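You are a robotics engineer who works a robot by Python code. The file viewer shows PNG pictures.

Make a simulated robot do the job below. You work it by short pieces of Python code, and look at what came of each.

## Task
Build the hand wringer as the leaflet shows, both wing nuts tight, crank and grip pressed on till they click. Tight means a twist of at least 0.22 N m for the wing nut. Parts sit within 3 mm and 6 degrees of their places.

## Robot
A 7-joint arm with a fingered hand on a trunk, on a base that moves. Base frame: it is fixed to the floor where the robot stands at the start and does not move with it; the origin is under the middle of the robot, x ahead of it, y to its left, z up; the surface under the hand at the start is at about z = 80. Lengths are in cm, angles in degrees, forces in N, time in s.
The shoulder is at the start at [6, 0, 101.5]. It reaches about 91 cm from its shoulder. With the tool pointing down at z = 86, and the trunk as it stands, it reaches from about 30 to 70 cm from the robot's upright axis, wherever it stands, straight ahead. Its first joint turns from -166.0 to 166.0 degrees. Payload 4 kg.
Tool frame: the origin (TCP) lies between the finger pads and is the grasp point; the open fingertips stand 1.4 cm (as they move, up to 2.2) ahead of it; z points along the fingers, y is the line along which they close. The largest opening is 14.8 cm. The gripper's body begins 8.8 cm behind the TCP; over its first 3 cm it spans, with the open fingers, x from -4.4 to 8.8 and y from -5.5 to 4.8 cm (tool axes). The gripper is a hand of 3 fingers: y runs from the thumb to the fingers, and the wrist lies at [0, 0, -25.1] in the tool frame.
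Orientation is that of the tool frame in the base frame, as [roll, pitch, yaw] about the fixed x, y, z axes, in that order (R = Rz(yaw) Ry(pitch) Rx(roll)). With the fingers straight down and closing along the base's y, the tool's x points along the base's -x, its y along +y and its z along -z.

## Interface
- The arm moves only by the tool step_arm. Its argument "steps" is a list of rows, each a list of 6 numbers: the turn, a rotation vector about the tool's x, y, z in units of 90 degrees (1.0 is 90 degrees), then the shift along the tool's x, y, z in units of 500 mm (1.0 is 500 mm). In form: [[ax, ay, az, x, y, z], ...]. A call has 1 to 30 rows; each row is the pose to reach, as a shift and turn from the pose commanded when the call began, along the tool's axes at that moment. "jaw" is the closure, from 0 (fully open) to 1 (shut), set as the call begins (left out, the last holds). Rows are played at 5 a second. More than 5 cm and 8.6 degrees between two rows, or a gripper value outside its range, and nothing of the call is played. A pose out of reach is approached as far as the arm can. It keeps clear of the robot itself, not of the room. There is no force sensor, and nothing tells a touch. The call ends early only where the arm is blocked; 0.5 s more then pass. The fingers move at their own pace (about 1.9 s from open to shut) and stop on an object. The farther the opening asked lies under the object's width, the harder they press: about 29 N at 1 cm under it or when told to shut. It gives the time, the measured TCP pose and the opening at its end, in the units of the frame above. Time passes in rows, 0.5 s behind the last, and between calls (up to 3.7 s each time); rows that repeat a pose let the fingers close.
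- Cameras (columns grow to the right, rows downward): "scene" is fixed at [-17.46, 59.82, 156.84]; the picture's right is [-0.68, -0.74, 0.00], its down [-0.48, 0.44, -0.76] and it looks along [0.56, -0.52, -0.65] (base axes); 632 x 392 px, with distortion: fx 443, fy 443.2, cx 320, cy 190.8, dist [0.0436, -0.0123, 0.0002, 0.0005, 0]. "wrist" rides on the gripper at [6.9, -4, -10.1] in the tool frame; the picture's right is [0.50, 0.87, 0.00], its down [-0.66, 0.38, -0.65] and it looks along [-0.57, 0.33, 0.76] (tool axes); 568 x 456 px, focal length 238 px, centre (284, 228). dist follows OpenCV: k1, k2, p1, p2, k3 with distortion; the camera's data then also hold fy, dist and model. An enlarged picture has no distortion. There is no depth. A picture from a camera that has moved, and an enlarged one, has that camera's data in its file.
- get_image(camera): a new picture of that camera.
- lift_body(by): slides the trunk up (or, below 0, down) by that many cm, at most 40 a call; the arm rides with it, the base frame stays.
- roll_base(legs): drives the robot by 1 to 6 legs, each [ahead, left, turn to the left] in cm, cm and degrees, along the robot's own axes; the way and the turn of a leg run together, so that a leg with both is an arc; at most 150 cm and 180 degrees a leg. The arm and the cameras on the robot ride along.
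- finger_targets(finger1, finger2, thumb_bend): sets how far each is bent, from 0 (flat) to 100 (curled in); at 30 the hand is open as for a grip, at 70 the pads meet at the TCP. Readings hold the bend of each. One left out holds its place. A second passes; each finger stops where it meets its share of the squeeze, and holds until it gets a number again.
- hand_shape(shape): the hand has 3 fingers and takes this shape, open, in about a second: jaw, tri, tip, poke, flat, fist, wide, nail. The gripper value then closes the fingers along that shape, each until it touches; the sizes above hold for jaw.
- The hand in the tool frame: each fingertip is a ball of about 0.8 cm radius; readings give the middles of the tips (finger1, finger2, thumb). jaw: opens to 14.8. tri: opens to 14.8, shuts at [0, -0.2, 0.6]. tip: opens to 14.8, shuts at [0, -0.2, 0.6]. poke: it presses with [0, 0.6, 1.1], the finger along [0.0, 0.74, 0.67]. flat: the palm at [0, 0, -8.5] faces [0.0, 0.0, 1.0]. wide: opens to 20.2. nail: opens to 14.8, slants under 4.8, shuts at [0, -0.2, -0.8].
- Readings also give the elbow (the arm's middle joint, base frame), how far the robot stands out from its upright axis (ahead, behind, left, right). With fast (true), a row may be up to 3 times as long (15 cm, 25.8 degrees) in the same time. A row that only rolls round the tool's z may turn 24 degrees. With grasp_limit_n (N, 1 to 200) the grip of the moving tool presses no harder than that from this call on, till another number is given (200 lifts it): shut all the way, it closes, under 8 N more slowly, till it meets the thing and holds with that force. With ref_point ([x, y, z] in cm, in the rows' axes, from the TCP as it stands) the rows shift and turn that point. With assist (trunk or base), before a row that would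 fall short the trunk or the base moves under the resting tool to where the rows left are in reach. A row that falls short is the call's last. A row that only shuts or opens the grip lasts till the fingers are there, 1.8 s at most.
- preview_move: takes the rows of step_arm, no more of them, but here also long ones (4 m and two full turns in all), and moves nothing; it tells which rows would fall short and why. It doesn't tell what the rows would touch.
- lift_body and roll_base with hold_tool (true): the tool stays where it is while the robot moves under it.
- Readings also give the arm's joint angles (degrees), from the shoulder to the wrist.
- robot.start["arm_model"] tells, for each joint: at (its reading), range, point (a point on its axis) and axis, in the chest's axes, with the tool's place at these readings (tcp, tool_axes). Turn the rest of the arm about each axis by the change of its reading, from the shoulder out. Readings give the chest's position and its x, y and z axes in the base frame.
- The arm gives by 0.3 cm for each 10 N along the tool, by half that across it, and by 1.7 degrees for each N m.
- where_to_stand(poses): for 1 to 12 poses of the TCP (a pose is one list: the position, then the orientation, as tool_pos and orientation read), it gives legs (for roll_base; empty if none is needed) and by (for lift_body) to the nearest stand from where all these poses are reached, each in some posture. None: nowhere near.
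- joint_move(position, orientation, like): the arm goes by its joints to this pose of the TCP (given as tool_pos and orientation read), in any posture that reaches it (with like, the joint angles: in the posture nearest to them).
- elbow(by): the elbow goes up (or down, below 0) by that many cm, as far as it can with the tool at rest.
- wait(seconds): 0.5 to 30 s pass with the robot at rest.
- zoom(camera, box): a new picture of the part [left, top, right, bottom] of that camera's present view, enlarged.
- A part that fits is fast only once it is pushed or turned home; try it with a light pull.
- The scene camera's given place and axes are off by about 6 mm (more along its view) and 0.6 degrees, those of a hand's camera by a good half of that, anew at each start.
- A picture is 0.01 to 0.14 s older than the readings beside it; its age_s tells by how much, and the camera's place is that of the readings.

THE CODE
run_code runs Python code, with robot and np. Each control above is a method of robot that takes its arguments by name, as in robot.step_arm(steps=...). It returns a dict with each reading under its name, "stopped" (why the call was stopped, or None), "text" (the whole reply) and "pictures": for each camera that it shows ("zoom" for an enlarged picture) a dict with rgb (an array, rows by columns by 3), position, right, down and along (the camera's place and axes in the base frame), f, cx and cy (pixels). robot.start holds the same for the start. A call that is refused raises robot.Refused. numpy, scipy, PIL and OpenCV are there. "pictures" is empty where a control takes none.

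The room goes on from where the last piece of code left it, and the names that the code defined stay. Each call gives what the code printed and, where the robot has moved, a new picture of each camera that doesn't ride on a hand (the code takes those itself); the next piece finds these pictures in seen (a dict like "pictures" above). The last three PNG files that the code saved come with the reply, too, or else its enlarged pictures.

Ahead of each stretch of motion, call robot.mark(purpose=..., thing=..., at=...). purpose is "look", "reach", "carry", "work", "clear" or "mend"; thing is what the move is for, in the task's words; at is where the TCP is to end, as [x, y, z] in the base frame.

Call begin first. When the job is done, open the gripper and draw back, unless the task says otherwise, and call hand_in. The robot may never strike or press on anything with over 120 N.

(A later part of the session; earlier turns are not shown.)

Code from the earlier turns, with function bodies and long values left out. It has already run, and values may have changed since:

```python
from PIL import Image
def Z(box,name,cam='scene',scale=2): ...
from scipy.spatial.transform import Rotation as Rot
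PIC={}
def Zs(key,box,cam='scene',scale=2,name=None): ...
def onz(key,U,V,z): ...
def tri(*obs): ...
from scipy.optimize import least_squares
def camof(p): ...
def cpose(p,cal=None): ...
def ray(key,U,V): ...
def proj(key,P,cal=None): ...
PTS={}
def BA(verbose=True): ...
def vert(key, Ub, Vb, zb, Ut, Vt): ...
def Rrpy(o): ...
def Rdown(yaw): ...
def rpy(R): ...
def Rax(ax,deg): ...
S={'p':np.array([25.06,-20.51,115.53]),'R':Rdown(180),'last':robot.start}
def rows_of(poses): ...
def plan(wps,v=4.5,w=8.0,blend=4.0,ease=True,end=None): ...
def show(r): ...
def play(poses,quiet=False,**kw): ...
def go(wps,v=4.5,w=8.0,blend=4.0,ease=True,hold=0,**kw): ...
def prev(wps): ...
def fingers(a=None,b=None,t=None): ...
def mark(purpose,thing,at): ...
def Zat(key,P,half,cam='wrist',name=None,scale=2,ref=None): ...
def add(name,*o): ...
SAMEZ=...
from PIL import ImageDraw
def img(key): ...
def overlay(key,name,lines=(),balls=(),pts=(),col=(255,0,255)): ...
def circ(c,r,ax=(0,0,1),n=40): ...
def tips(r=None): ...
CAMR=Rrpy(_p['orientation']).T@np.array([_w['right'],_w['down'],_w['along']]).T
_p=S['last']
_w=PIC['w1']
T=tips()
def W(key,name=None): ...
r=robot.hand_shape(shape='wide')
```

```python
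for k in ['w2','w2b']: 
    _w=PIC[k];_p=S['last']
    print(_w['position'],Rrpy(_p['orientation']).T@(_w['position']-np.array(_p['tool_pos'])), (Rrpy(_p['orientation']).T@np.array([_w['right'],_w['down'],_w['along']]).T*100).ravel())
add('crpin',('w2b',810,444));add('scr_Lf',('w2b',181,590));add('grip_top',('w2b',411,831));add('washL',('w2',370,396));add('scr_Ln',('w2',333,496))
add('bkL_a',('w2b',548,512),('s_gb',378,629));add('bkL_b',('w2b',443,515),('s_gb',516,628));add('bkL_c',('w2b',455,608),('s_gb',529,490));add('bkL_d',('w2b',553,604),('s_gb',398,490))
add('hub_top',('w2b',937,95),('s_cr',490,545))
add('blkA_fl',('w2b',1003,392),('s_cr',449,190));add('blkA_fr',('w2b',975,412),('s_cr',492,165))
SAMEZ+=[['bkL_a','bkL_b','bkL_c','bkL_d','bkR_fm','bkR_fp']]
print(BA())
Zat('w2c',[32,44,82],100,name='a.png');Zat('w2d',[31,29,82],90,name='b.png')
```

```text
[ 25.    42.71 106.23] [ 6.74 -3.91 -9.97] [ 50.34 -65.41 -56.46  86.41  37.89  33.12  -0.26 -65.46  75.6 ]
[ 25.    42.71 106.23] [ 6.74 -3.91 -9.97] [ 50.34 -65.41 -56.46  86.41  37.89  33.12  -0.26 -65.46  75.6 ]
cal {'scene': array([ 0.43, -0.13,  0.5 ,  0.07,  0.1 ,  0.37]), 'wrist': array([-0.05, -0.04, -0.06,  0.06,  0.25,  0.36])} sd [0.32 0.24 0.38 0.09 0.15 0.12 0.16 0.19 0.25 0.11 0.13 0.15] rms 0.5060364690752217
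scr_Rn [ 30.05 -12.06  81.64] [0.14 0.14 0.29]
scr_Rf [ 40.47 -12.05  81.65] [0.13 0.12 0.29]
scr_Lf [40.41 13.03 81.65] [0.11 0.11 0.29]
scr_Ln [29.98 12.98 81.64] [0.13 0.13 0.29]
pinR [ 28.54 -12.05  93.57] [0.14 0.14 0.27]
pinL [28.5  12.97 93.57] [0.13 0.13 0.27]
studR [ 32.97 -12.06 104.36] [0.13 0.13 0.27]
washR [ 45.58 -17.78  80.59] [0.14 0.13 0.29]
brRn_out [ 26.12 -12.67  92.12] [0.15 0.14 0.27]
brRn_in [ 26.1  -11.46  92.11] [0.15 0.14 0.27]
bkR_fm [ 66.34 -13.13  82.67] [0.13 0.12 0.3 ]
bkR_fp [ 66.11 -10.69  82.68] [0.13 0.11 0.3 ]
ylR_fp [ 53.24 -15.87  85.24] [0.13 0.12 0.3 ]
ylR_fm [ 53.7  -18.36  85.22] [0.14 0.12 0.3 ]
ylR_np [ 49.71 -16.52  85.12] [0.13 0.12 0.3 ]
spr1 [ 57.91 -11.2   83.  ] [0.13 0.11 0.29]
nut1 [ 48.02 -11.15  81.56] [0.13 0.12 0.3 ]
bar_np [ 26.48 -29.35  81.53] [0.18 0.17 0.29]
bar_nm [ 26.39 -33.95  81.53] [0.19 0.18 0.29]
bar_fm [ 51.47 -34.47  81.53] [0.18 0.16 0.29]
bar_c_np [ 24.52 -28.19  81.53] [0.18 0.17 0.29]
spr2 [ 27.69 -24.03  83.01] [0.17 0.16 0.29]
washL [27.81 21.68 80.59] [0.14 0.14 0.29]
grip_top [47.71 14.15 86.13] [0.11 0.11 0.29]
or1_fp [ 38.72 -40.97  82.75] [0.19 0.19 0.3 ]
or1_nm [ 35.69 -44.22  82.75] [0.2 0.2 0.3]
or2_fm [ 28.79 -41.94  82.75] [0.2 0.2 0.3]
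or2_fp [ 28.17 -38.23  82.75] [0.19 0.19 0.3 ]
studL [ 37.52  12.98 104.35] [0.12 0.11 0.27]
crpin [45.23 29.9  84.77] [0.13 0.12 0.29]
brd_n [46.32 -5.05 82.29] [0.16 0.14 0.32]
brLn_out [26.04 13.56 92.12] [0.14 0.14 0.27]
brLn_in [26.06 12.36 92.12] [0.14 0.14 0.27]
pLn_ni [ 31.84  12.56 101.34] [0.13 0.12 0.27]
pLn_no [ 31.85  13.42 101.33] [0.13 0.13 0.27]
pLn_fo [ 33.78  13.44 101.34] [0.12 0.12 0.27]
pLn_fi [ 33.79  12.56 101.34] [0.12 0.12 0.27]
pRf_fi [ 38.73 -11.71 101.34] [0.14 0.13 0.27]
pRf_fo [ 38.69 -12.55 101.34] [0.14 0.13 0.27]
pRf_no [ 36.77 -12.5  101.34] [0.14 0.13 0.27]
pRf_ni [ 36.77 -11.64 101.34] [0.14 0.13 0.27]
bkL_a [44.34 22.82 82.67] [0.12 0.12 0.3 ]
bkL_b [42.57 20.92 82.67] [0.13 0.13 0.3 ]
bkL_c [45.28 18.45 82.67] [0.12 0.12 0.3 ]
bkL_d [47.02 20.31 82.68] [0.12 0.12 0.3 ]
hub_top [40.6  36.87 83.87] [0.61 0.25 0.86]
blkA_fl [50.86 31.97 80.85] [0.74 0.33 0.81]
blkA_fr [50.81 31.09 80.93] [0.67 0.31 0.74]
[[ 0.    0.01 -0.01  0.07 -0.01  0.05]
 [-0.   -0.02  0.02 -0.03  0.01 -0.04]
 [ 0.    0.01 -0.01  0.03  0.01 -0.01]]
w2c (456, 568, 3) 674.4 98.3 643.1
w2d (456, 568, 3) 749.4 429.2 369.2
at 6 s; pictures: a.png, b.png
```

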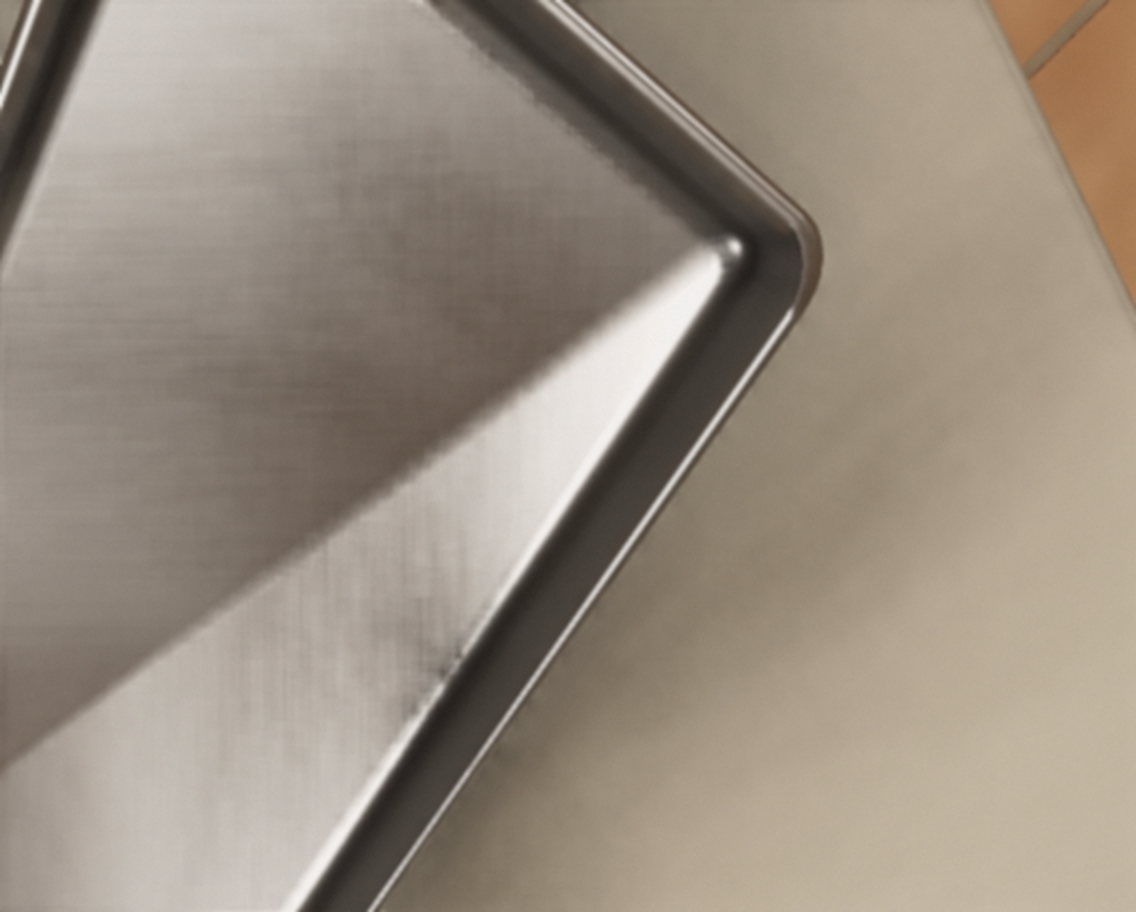

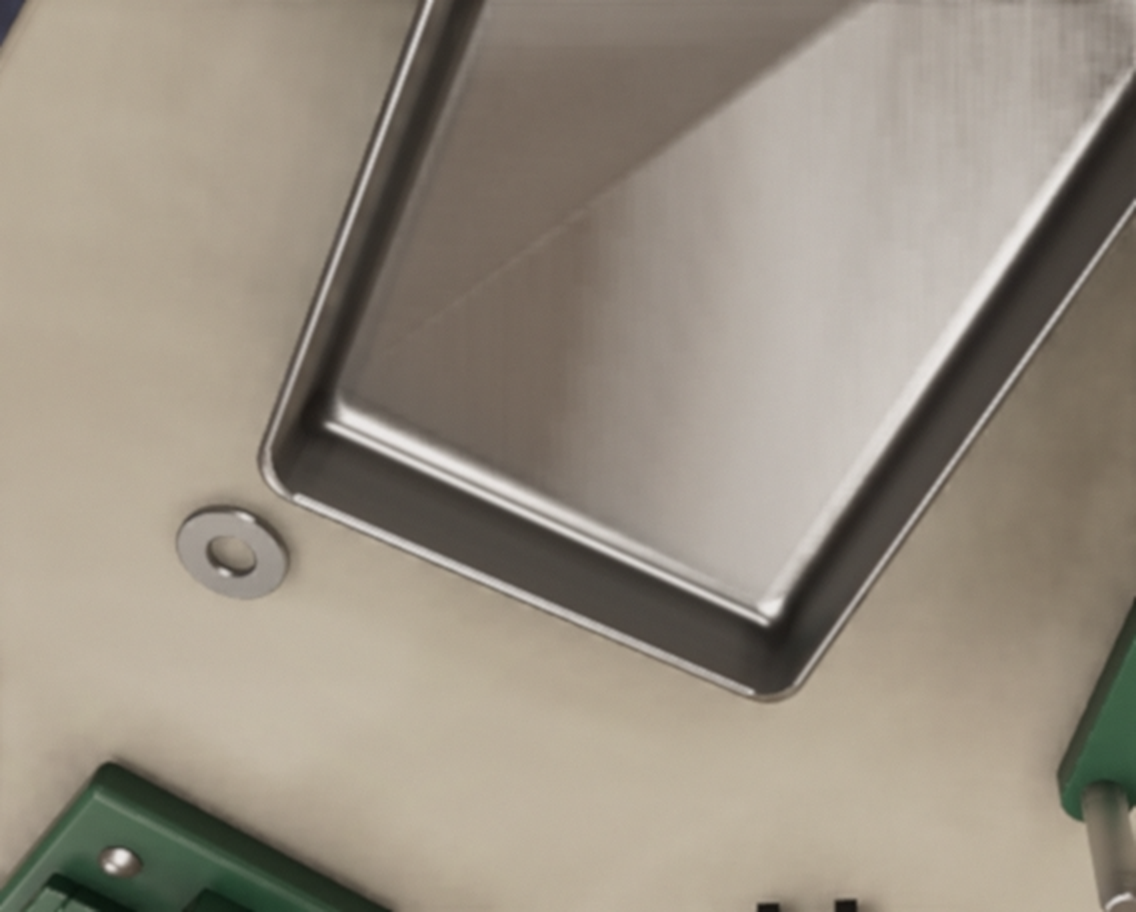

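```python
def chk(r=None):
    r=r or S['last'];w=robot.get_image(camera='wrist')['pictures']['wrist']
    R=Rrpy(r['orientation']);print('cam',w['position'],'in tool',R.T@(w['position']-np.array(r['tool_pos'])),'in cmd',S['R'].T@(w['position']-S['p']))
r=robot.wait(seconds=0.5);S['last']=r;show(r);chk()
add('washL',('w2d',233,555));add('scr_Ln',('w2d',120,861))
BA(verbose=['washL','washR','scr_Ln'])
ZT=PTS['washL'][2]-0.25
def fitrect(edges,z0,x0,fixz=False):
    # edges: list of (side,key,U,V); side 0:+u 1:-u 2:+v 3:-v ; params cx,cy,yaw,hu,hv,z
    def res(x):
        c=x[:2];a=np.radians(x[2]);u=np.array([np.cos(a),np.sin(a)]);v=np.array([-u[1],u[0]]);out=[]
        for s,k,U,V in edges:
            P=onz(k,U,V,x[5])[:2]-c
            out.append([P@u-x[3],-P@u-x[3],P@v-x[4],-P@v-x[4]][s])
        out.append((x[5]-z0)*(100 if fixz else 0.05))
        return out
    s=least_squares(res,list(x0)+[z0]);print(s.x,np.array(res(s.x)));return s.x
E=[(3,'s_tr1',468,130),(3,'s_tr1',0,598),(1,'s_tr1',540,122),(1,'s_tr1',950,350),(3,'s_tr2',445,0),(3,'s_tr2',190,262),(0,'s_tr2',178,330),(0,'s_tr2',640,657),(2,'s_tr2',709,640),(2,'s_tr1',640,777),
(0,'w2c',566,0),(0,'w2c',795,203),(3,'w2c',800,312),(3,'w2c',378,911),(3,'w2d',1135,208),(3,'w2d',805,680),(1,'w2d',745,697),(1,'w2d',295,502),(2,'w2d',262,445),(2,'w2d',422,0),(2,'w2c',29,0)]
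TR=fitrect(E,ZT+2.3,[30,37,104,10.6,5.3])
```

```text
t 6.1 pos [30.41 37.06 96.27] ori [180.0, 0.1, 103.7] | err [-0.09  0.06  0.27] [-0.1  -0.02 -0.3 ] | open 20.22 bend [4.0, 4.0, 0.0] | q [74.2, -33.3, 111.6, 98.5, 32.6, 71.0, 15.7] trunk [-45.0, 14.0] stopped None
cam [ 25.    42.71 106.23] in tool [ 6.75 -3.92 -9.97] in cmd [  6.87  -3.96 -10.23]
cal {'scene': array([ 0.43, -0.11,  0.49,  0.08,  0.09,  0.37]), 'wrist': array([-0.04, -0.03, -0.06,  0.06,  0.25,  0.34])} sd [0.32 0.24 0.38 0.09 0.15 0.12 0.16 0.19 0.25 0.11 0.13 0.14] rms 0.5054470090178567
scr_Ln [29.98 13.   81.64] [0.13 0.13 0.28]
washR [ 45.58 -17.76  80.6 ] [0.14 0.12 0.29]
washL [27.8  21.69 80.59] [0.14 0.14 0.29]
[ 29.69  36.71 103.72  10.41   5.37  83.12] [ 0.01  0.08  0.04  0.01  0.06  0.    0.04  0.04  0.02 -0.04 -0.05 -0.03 -0.04 -0.01 -0.08 -0.02 -0.01 -0.04 -0.    0.01  0.01  0.02]
at 6 s; pictures: scene
```

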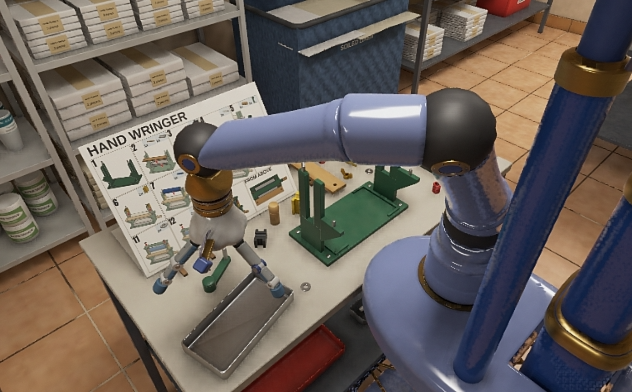

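```python
S['p']=S['p']+np.array([0,0,0.12])
CAMP=np.array([6.876,-3.97,-10.11])
_az=np.radians(-30);_el=np.arccos(0.7569)
_al=np.array([-np.sin(_el)*np.cos(_az),-np.sin(_el)*np.sin(_az),np.cos(_el)]);_ri=np.array([0.5,np.sqrt(3)/2,0]);CAMR=np.array([_ri,np.cross(_al,_ri),_al]).T
def toolof(p):
    p=PIC[p] if isinstance(p,str) else p
    R=np.array([p['right'],p['down'],p['along']],float).T;u,_,vt=np.linalg.svd(R);R=u@vt@CAMR.T
    return np.array(p['position'])-R@CAMP,R
def here(pr=True):
    p,R=toolof(robot.get_image(camera='wrist')['pictures']['wrist'])
    if pr: print('tool by camera',p,'err',p-S['p'],np.degrees(Rot.from_matrix(R@S['R'].T).as_rotvec()))
    return p,R
def grip(jaw,lim=None,n=1):
    kw={'jaw':jaw}
    if lim: kw['grasp_limit_n']=lim
    r=play([(S['p'],S['R'])]*n,**kw);print('tips',r['fingertips']);return r
here()
R=Rdown(103.7);G=np.array([TR[0],TR[1],82.6])+2.14*R[:,1];print(G)
mark('reach','tray',G)
go([(G+[0,0,5],R),(G,R,2.5)])
here()
grip(1,15)
here()
W('w3','a.png');Zat('s_h3',G+[0,0,2],80,'scene','b.png')
```

```text
tool by camera [30.54 36.98 96.14] err [ 0.04 -0.02  0.02] [-0.05 -0.19 -0.08]
[31.77 37.22 82.6 ]
t 7.7 pos [31.83 37.19 82.64] ori [180.0, 0.1, 103.7] | err [ 0.06 -0.03  0.04] [-0.1  -0.02 -0.  ] | open 20.22 bend [4.0, 4.0, 0.0] | q [83.6, -44.4, 123.7, 105.9, 45.0, 55.2, 6.0] trunk [-45.0, 14.0] stopped None
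tool by camera [31.66 37.04 82.66] err [-0.11 -0.18  0.06] [-0.02 -0.14  0.09]
t 10.4 pos [31.84 37.2  82.68] ori [180.0, 0.1, 103.7] | err [ 0.07 -0.02  0.08] [-0.1  -0.02 -0.  ] | open 14.08 bend [35.0, 32.0, 30.0] | q [83.5, -44.4, 123.6, 105.9, 45.0, 55.3, 6.0] trunk [-45.0, 14.0] stopped None
tips [[6.29, 3.8, 0.53], [-6.83, 3.92, 0.65], [0.01, -8.56, 0.5]]
tool by camera [31.67 37.05 82.69] err [-0.09 -0.17  0.09] [ 0.02 -0.14  0.05]
w3 [26.16 42.78 92.79]
s_h3 (389, 632, 3) 1748.9 663.6 -255.0
at 10 s; pictures: scene, a.png, b.png
```

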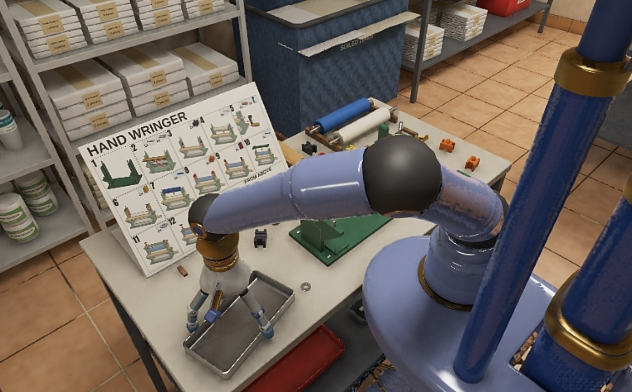

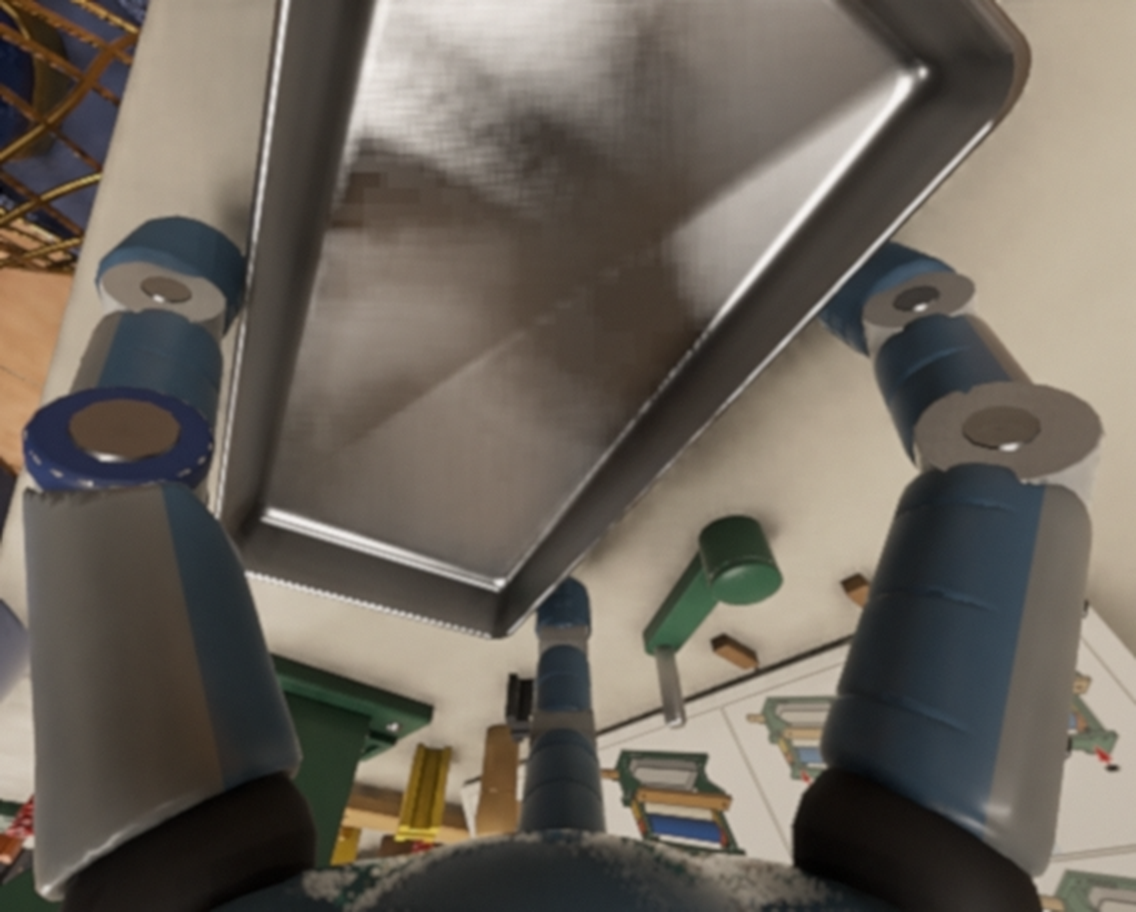

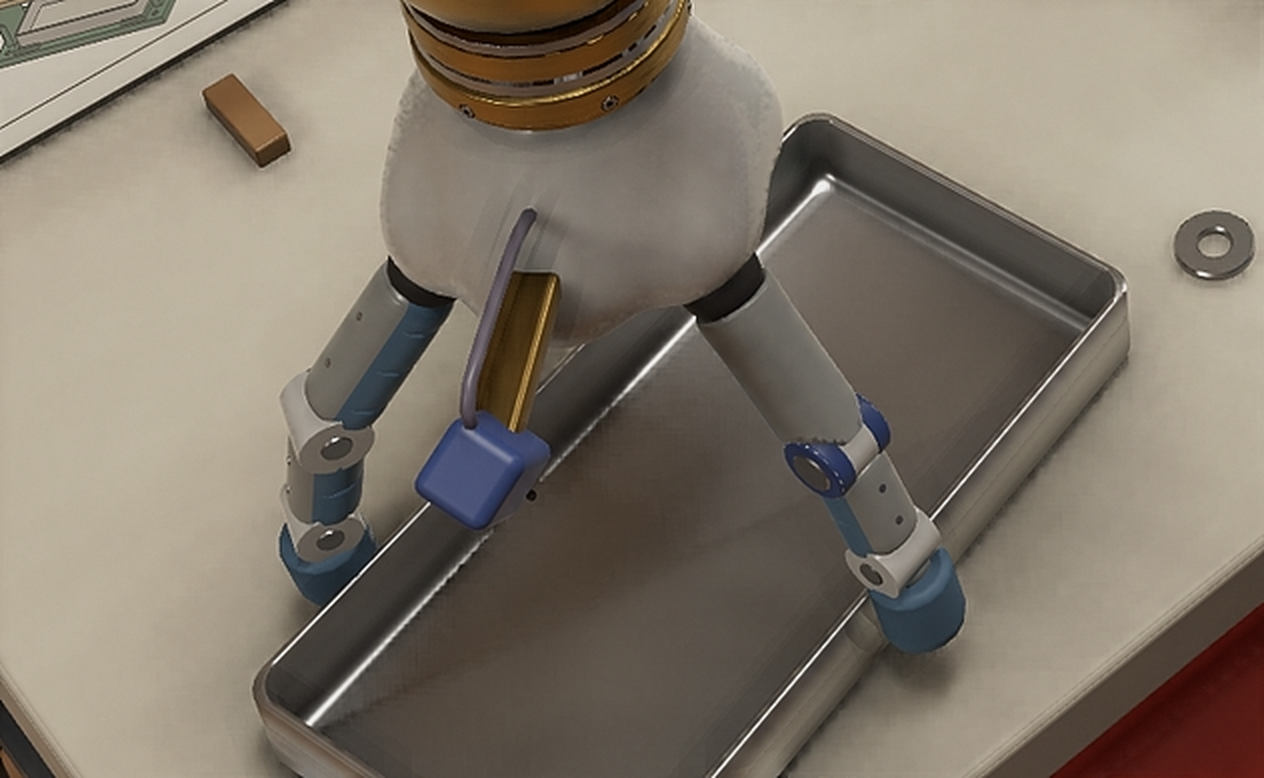

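```python
def fixpose(p,cp,cR,k=0.25):
    if 'raw' not in p: p['raw']={n:np.array(p[n]) for n in ('position','right','down','along')}
    tp,tR=toolof(p['raw'])
    pp=cp+k*(tp-cp);RR=Rot.from_rotvec(k*Rot.from_matrix(tR@cR.T).as_rotvec()).as_matrix()@cR
    C=RR@CAMR;p['position']=pp+RR@CAMP;p['right'],p['down'],p['along']=C[:,0],C[:,1],C[:,2];p['tool']=(pp,RR);p['cmd']=(cp.copy(),cR.copy());p.pop('dp',None)
for k,p in PIC.items():
    if k.startswith('w0'): fixpose(p,np.array([25.06,-20.51,115.65]),Rdown(180))
    if k.startswith('w1'): fixpose(p,np.array([28,2,112.12]),Rdown(150))
    if k.startswith('w2'): fixpose(p,np.array([30.5,37,96.12]),Rdown(104))
fixpose(PIC['w3'],S['p'],S['R'])
def Zs(key,box,cam='scene',scale=2,name=None):
    p=dict(Z(box,name,cam,scale));p['scale']=scale;PIC[key]=p
    if cam=='wrist': fixpose(p,S['p'],S['R'])
    else: p['cmd']=(S['p'].copy(),S['R'].copy())
    return p
def W(key,name=None):
    r=robot.get_image(camera='wrist');PIC[key]=dict(r['pictures']['wrist'],scale=2);fixpose(PIC[key],S['p'],S['R'])
    if name: img(key).save(name)
BA(verbose=['washL','washR','scr_Ln','scr_Lf','scr_Rn','scr_Rf','studL','studR','pinL','pinR'])
FC=(PTS['scr_Ln']+PTS['scr_Lf']+PTS['scr_Rn']+PTS['scr_Rf'])/4;print(FC)
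R2=Rdown(90.1);T=np.array([FC[0],FC[1],83.6])+2.42*R2[:,1]
mark('carry','tray',T)
go([(S['p']+[0,0,10],S['R'],3.0),([33.5,29,109.5],Rdown(99)),([T[0],T[1]+1,109.5],R2),([T[0],T[1],101],R2,3.5),([T[0],T[1],86.5],R2,3.0)],blend=5)
here()
W('w4','a.png');Zat('s4a',[35,9,84],60,'scene','b.png');Zat('s4b',[35,-8,84],60,'scene','c.png')
```

```text
cal {'scene': array([ 0.46, -0.07,  0.35,  0.06,  0.08,  0.32]), 'wrist': array([-0.02, -0.05, -0.09,  0.09,  0.24,  0.3 ])} sd [0.32 0.24 0.37 0.09 0.15 0.12 0.16 0.2  0.25 0.11 0.13 0.14] rms 0.5056405344433922
scr_Rn [ 30.01 -12.06  81.59] [0.14 0.13 0.29]
scr_Rf [ 40.45 -12.04  81.59] [0.13 0.12 0.29]
scr_Lf [40.36 13.07 81.59] [0.11 0.11 0.29]
scr_Ln [29.93 13.02 81.58] [0.13 0.13 0.29]
pinR [ 28.5  -12.04  93.53] [0.14 0.13 0.28]
pinL [28.44 13.01 93.53] [0.13 0.13 0.28]
studR [ 32.94 -12.05 104.34] [0.13 0.12 0.27]
washR [ 45.56 -17.76  80.55] [0.14 0.12 0.29]
washL [27.73 21.72 80.54] [0.14 0.14 0.29]
studL [ 37.47  13.03 104.33] [0.12 0.11 0.27]
[35.19  0.5  81.59]
t 15.3 pos [37.81  0.37 86.57] ori [179.9, 0.1, 90.4] | err [ 0.2  -0.13  0.07] [-0.1 -0.1  0.3] | open 13.23 bend [40.0, 39.0, 33.0] | q [46.5, 12.3, 50.9, 132.5, -14.8, 40.7, 14.8] trunk [-45.0, 14.0] stopped None
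tool by camera [37.63  0.26 86.62] err [ 0.02 -0.24  0.12] [-0.15 -0.02  0.26]
at 15 s; pictures: scene, a.png, b.png, c.png
```

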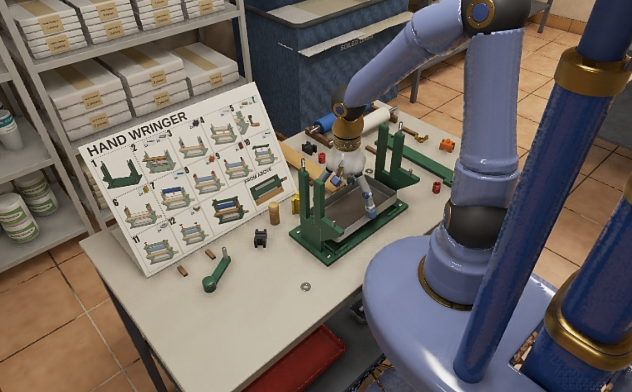

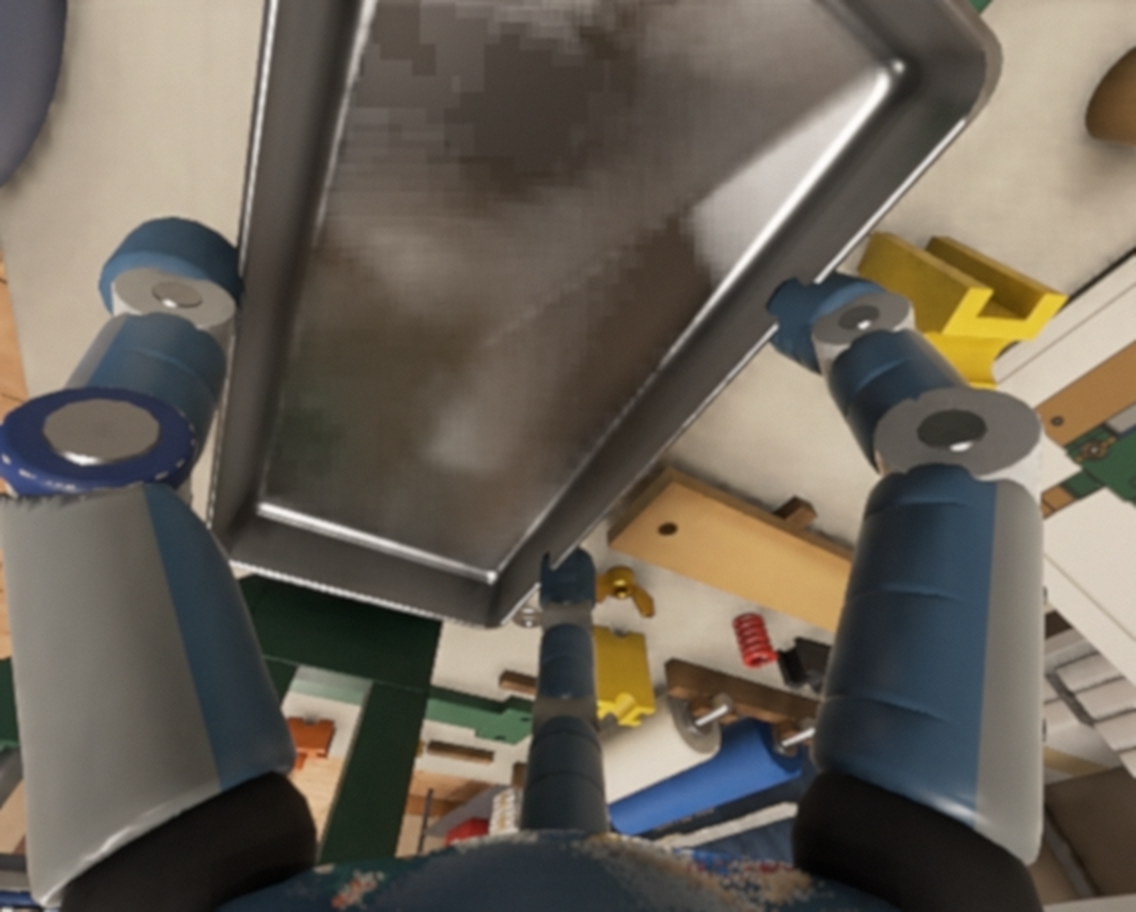

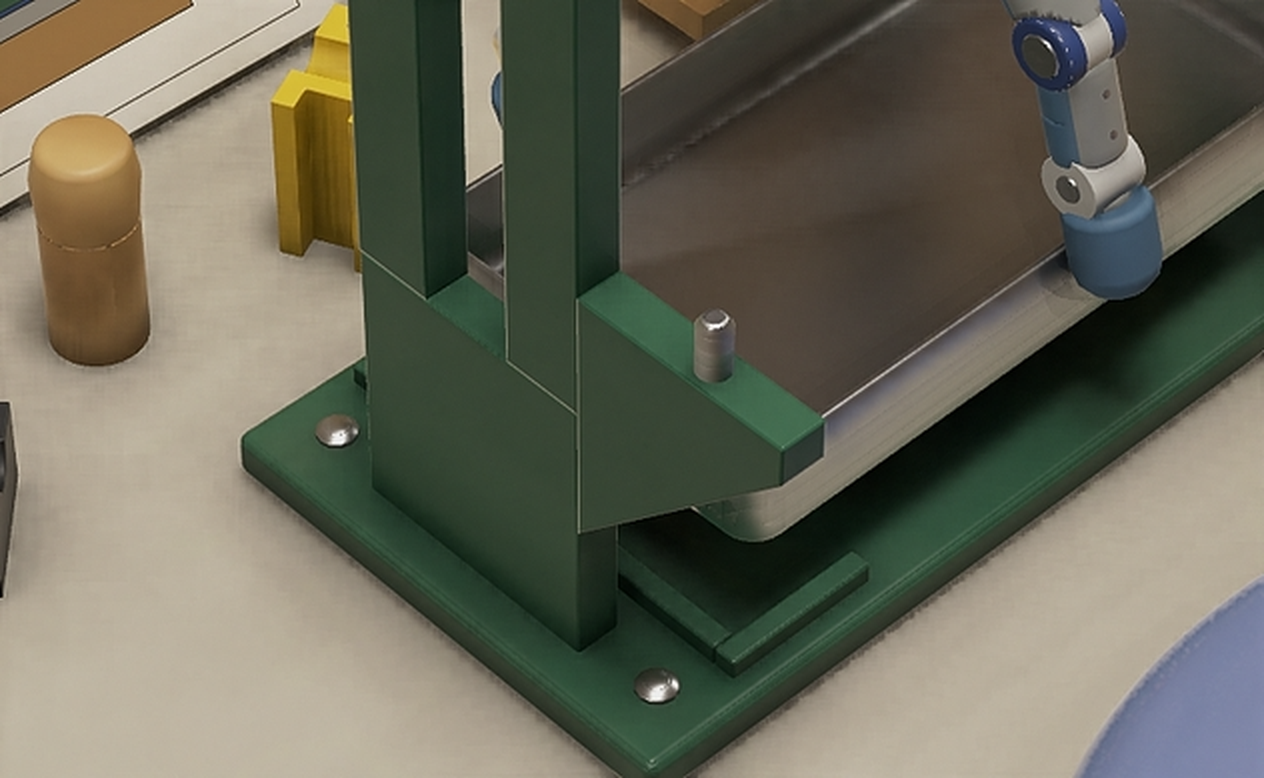

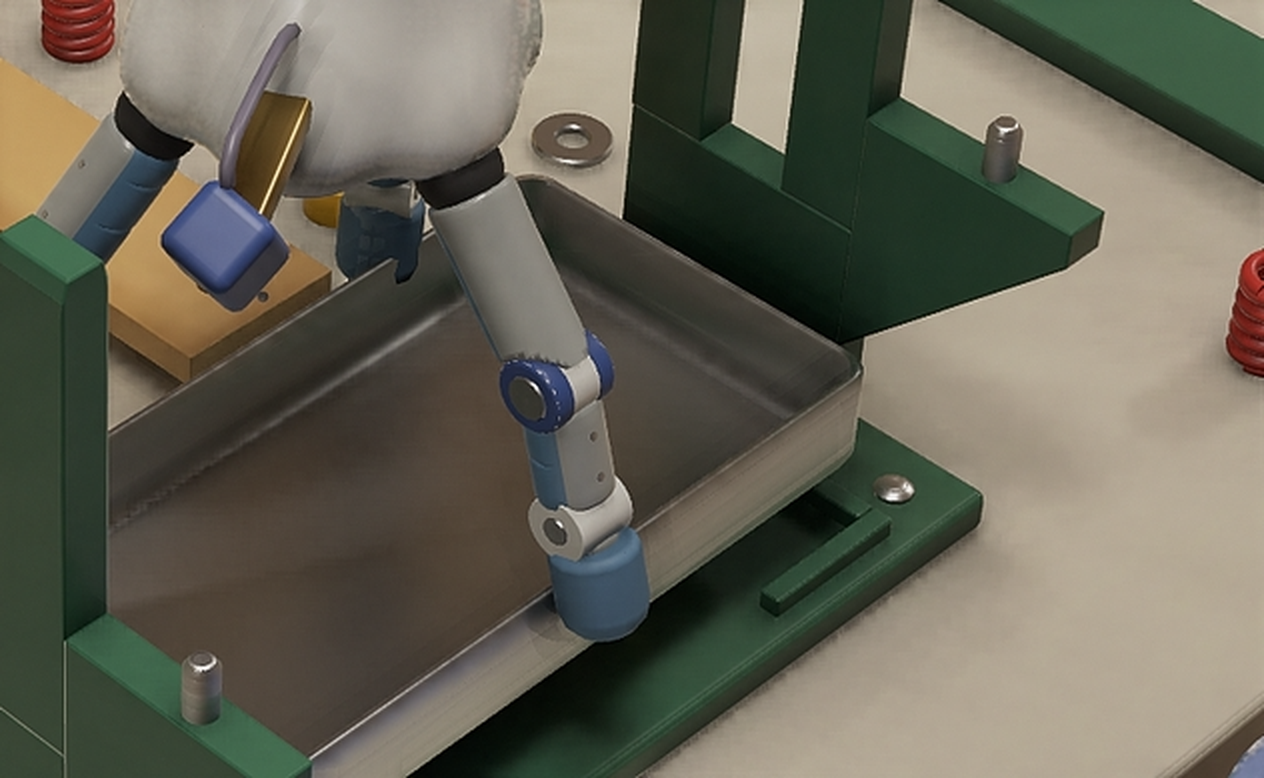

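```python
print(S['last']['fingertips'])
def linedist(key,U,V,A,B):
    o,d=ray(key,U,V);e=(B-A)/np.linalg.norm(B-A);n=np.cross(d,e);n/=np.linalg.norm(n);return (A-o)@n
def fitpose(p0,R0,pts=(),lines=(),prior=(1,1,1,5,5,5),pr=True):
    """pts: (local xyz,key,U,V); lines: (localA,localB,key,U,V). returns p,R"""
    def pose(x): return np.array(p0)+x[:3],Rot.from_rotvec(np.radians(x[3:])).as_matrix()@R0
    def sg(key,P):
        o,_=cpose(PIC[key]);return max(np.linalg.norm(P-o)*2.0/(PIC[key]['f']*PIC[key]['scale']),0.03)
    def res(x):
        p,R=pose(x);out=[]
        for L,key,U,V in pts:
            P=p+R@np.array(L,float);o,d=ray(key,U,V);_,C=cpose(PIC[key]);v=P-o;e=v-d*(v@d)
            a=np.cross(C[:,1],d);a/=np.linalg.norm(a);b=np.cross(d,a);s=sg(key,P);out+=[e@a/s,e@b/s]
        for A,B,key,U,V in lines:
            A=p+R@np.array(A,float);B=p+R@np.array(B,float);out.append(linedist(key,U,V,A,B)/sg(key,(A+B)/2))
        return np.concatenate([out,x/np.array(prior)])
    s=least_squares(res,np.zeros(6));p,R=pose(s.x);sd=np.sqrt(np.diag(np.linalg.inv(s.jac.T@s.jac)))
    if pr: print('pos',p,'rpy',rpy(R),'delta',s.x,'sd',sd,'\n res',res(s.x)[:-6].round(1))
    return p,R
a,b=5.37,10.41
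eN=([-a,-b,0],[-a,b,0]);eF=([a,-b,0],[a,b,0]);eL=([-a,b,0],[a,b,0]);eR=([-a,-b,0],[a,-b,0])
L=[(*eN,'w4',264,0),(*eN,'w4',213,510),(*eF,'w4',968,124),(*eF,'w4',700,408),(*eF,'w4',515,612),(*eR,'w4',480,626),(*eR,'w4',235,566),(*eL,'w4',968,0),
(*eF,'s4b',108,431),(*eF,'s4b',430,234),(*eR,'s4b',555,178),(*eR,'s4b',850,352),(*eN,'s4b',845,386),(*eN,'s4b',312,760),(*eN,'s4a',826,424),(*eF,'s4a',470,184)]
tp,tR=fitpose([FC[0],FC[1],87],np.eye(3),lines=L)
overlay('s4b','a.png',lines=[[tp+tR@np.array(q) for q in e] for e in (eN,eF,eL,eR)])
```

```text
[[5.25, 3.34, 0.79], [-5.53, 3.36, 0.94], [-0.03, -8.52, 0.41]]
pos [34.88  0.39 86.79] rpy [0.6  1.34 0.73] delta [-0.31 -0.1  -0.21  0.59  1.34  0.73] sd [0.03 0.05 0.03 0.3  0.25 0.22] 
 res [-0.5 -0.9  0.5  2.5  2.1  1.3  1.2  1.1 -1.2  0.6 -2.5 -0.1 -1.7 -1.2  1.5 -0.8]
at 15 s; pictures: a.png
```

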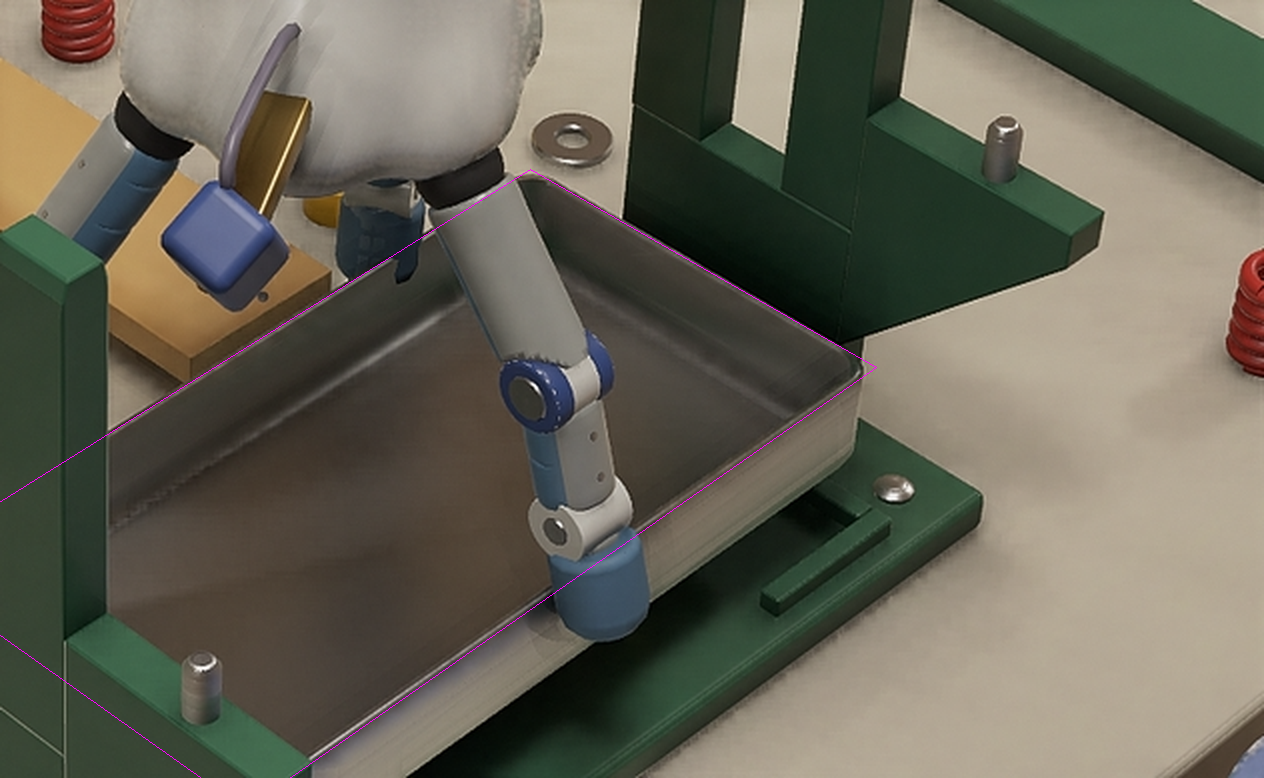

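```python
print('yellow L',[onz('w1L',U,V,85.15) for U,V in [(219,624),(312,586),(336,637),(243,672)]])
def carry_to(objp,objR,newp,newR):
    """tool pose that brings the held thing from (objp,objR) to (newp,newR)"""
    D=newR@objR.T
    return np.array(newp)+D@(S['p']-objp),D@S['R']
p,R=carry_to(tp,Rax([0,0,1],0.73),[FC[0],FC[1],84.0],Rax([0,0,1],0.2))
print(p,rpy(R))
go([(p+[0,0,1.5],R,1.2),(p,R,0.8)],blend=0.5)
here()
W('w5','a.png');Zat('s5a',[35,9,84],60,'scene','b.png');Zat('s5b',[35,-8,84],60,'scene','c.png');print(S['last']['fingertips'])
```

```text
yellow L [array([46.24,  4.93, 85.15]), array([44.58,  8.22, 85.15]), array([46.85,  9.32, 85.15]), array([48.48,  5.93, 85.15])]
[37.91  0.58 83.71] [180.     0.    89.57]
t 16.3 pos [38.03  0.56 84.05] ori [179.8, 0.1, 89.9] | err [ 0.12 -0.02  0.34] [-0.1  -0.2   0.33] | open 13.13 bend [40.0, 39.0, 33.0] | q [41.6, 16.8, 46.9, 133.4, -21.0, 36.6, 21.2] trunk [-45.0, 14.0] stopped None
tool by camera [37.96  0.59 84.01] err [0.04 0.01 0.3 ] [-0.06 -0.24  0.32]
[[5.42, 3.33, 0.76], [-5.59, 3.4, 0.93], [-0.03, -8.52, 0.41]]
at 16 s; pictures: scene, a.png, b.png, c.png
```

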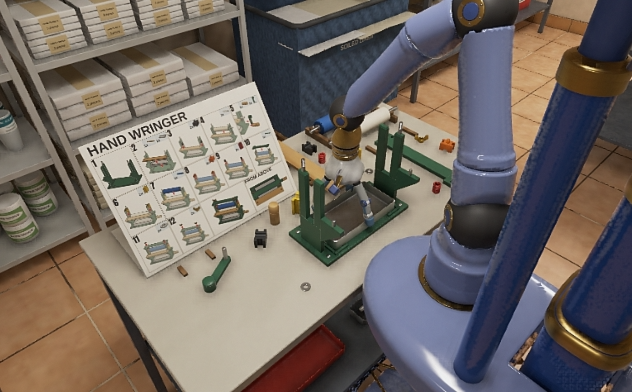

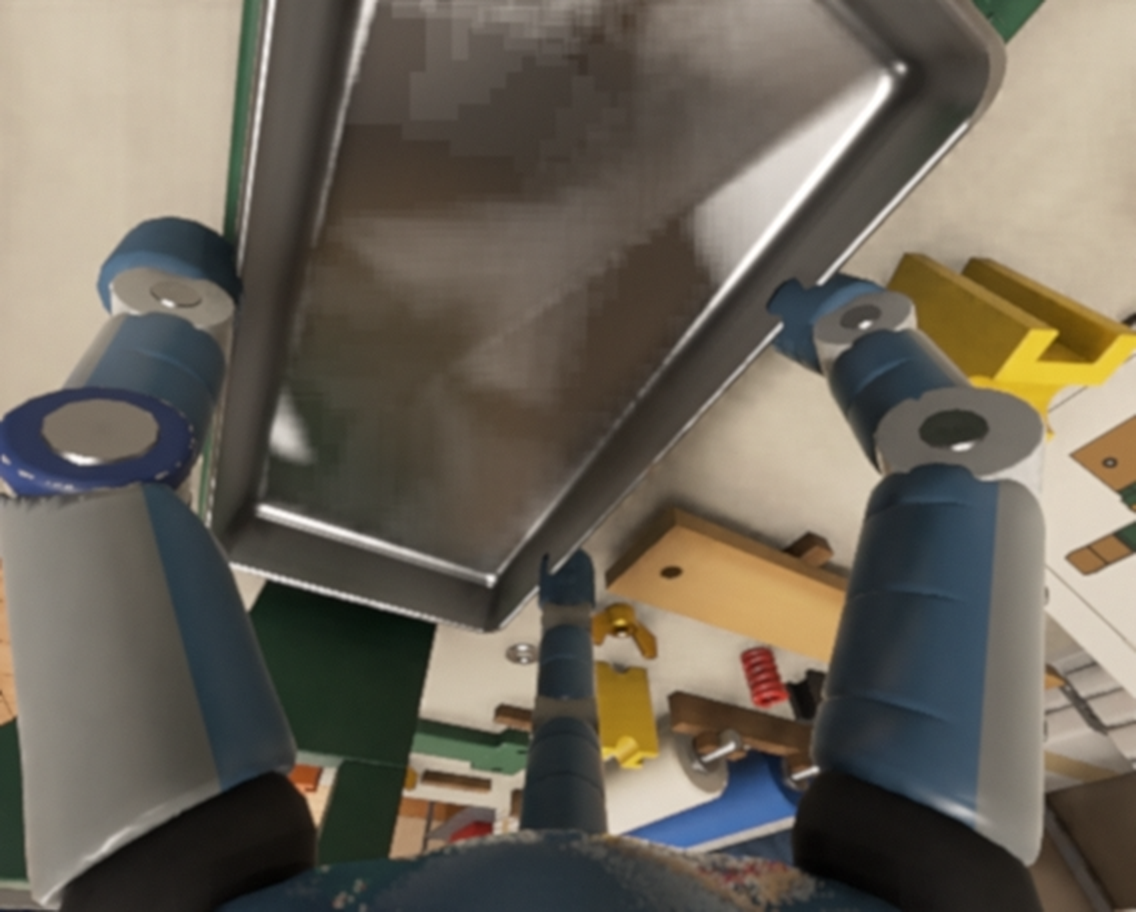

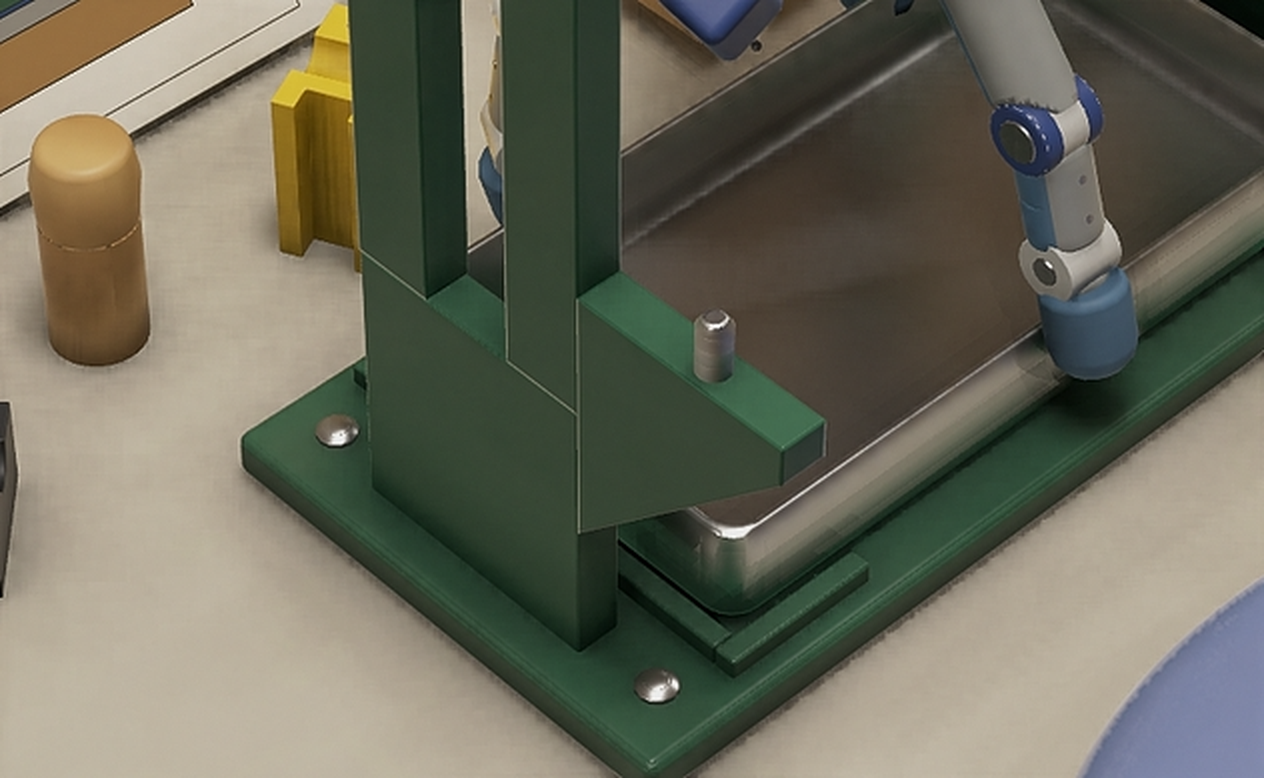

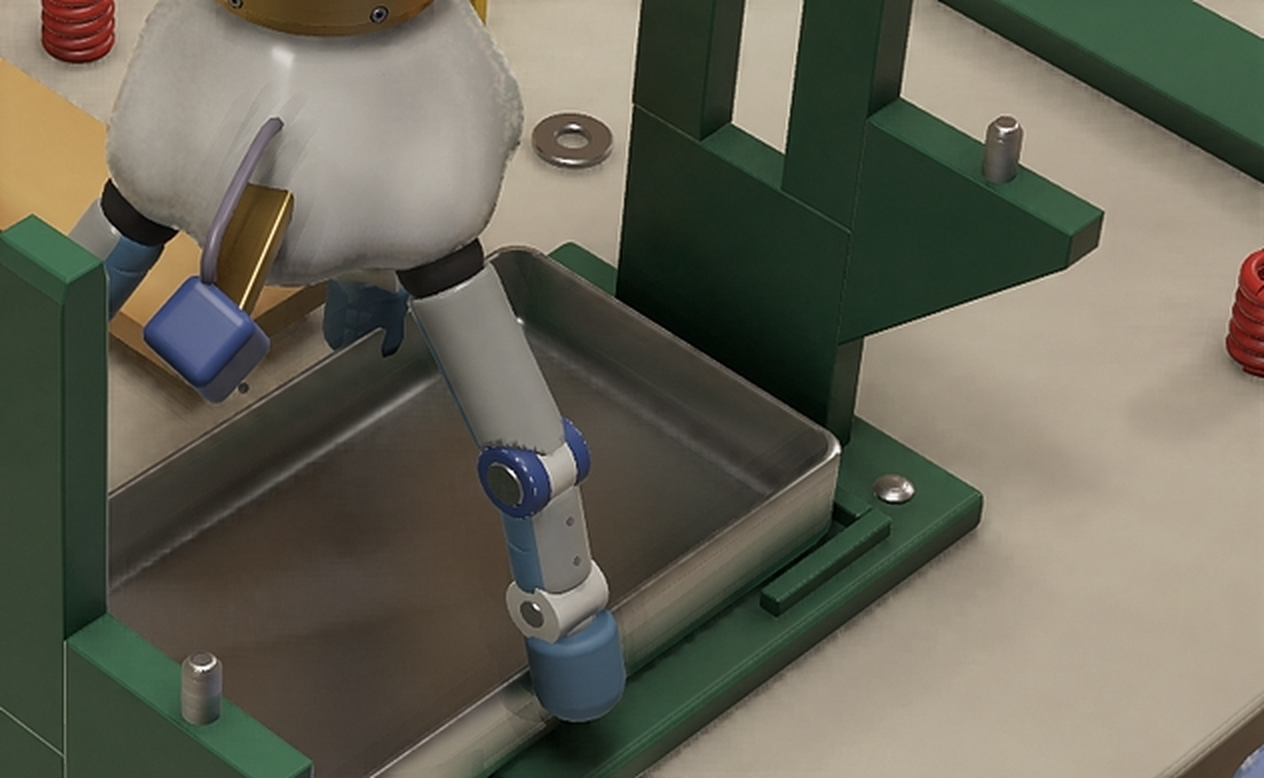

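```python
mark('clear','tray',S['p']+[0,0,10])
grip(0.21)
go([(S['p']+[0,0,6],S['R'],2.5)],ease=False)
mark('reach','wooden board',[59.2,-4.2,83])
print(S['last']['fingertips'])
```

```text
t 18.0 pos [37.91  0.54 83.58] ori [180.0, 0.1, 89.3] | err [-0.   -0.04 -0.13] [-0.1   0.   -0.27] | open 15.8 bend [26.0, 25.0, 22.0] | q [40.9, 17.5, 46.2, 133.5, -21.7, 36.2, 22.4] trunk [-45.0, 14.0] stopped None
tips [[7.58, 4.39, 0.26], [-7.65, 4.52, 0.33], [0.03, -8.84, 0.25]]
t 19.1 pos [37.74  0.59 89.79] ori [179.9, 0.1, 89.3] | err [-0.17  0.01  0.08] [-0.1  -0.1  -0.27] | open 15.81 bend [26.0, 25.0, 23.0] | q [48.7, 6.7, 52.3, 130.1, -7.5, 45.9, 9.1] trunk [-45.0, 14.0] stopped None
[[7.58, 4.39, 0.26], [-7.65, 4.52, 0.33], [0.03, -8.84, 0.25]]
at 19 s; pictures: scene
```

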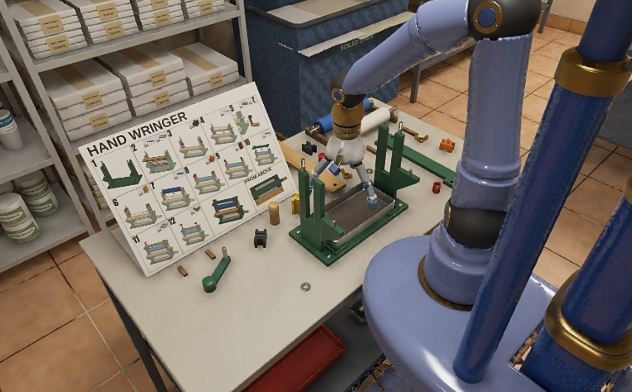

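```python
def jw(r): return float(np.clip(1-2*(r-0.8)/20.2,0,1))
go([([42,-1,95],Rdown(110)),([56,-3.8,94],Rdown(180))],jaw=jw(5.2),blend=4)
here();print(S['last']['fingertips'])
W('w6','a.png');Zat('w6a',[59,-8,82],80,name='b.png');Zat('s6a',[35,0,83],75,'scene','c.png')
```

```text
t 22.1 pos [56.01 -3.78 93.94] ori [-179.9, 0.0, -179.9] | err [ 0.01  0.02 -0.06] [-0.1 -0.   0.1] | open 8.81 bend [46.0, 46.0, 46.0] | q [41.8, 41.1, 58.7, 86.4, -36.0, 73.0, -68.6] trunk [-45.0, 14.0] stopped None
tool by camera [56.03 -3.78 93.84] err [ 0.03  0.02 -0.16] [-0.01  0.01 -0.01]
[[4.47, 2.64, 0.61], [-4.5, 2.6, 0.62], [0.09, -5.17, 0.59]]
at 22 s; pictures: scene, a.png, b.png, c.png
```

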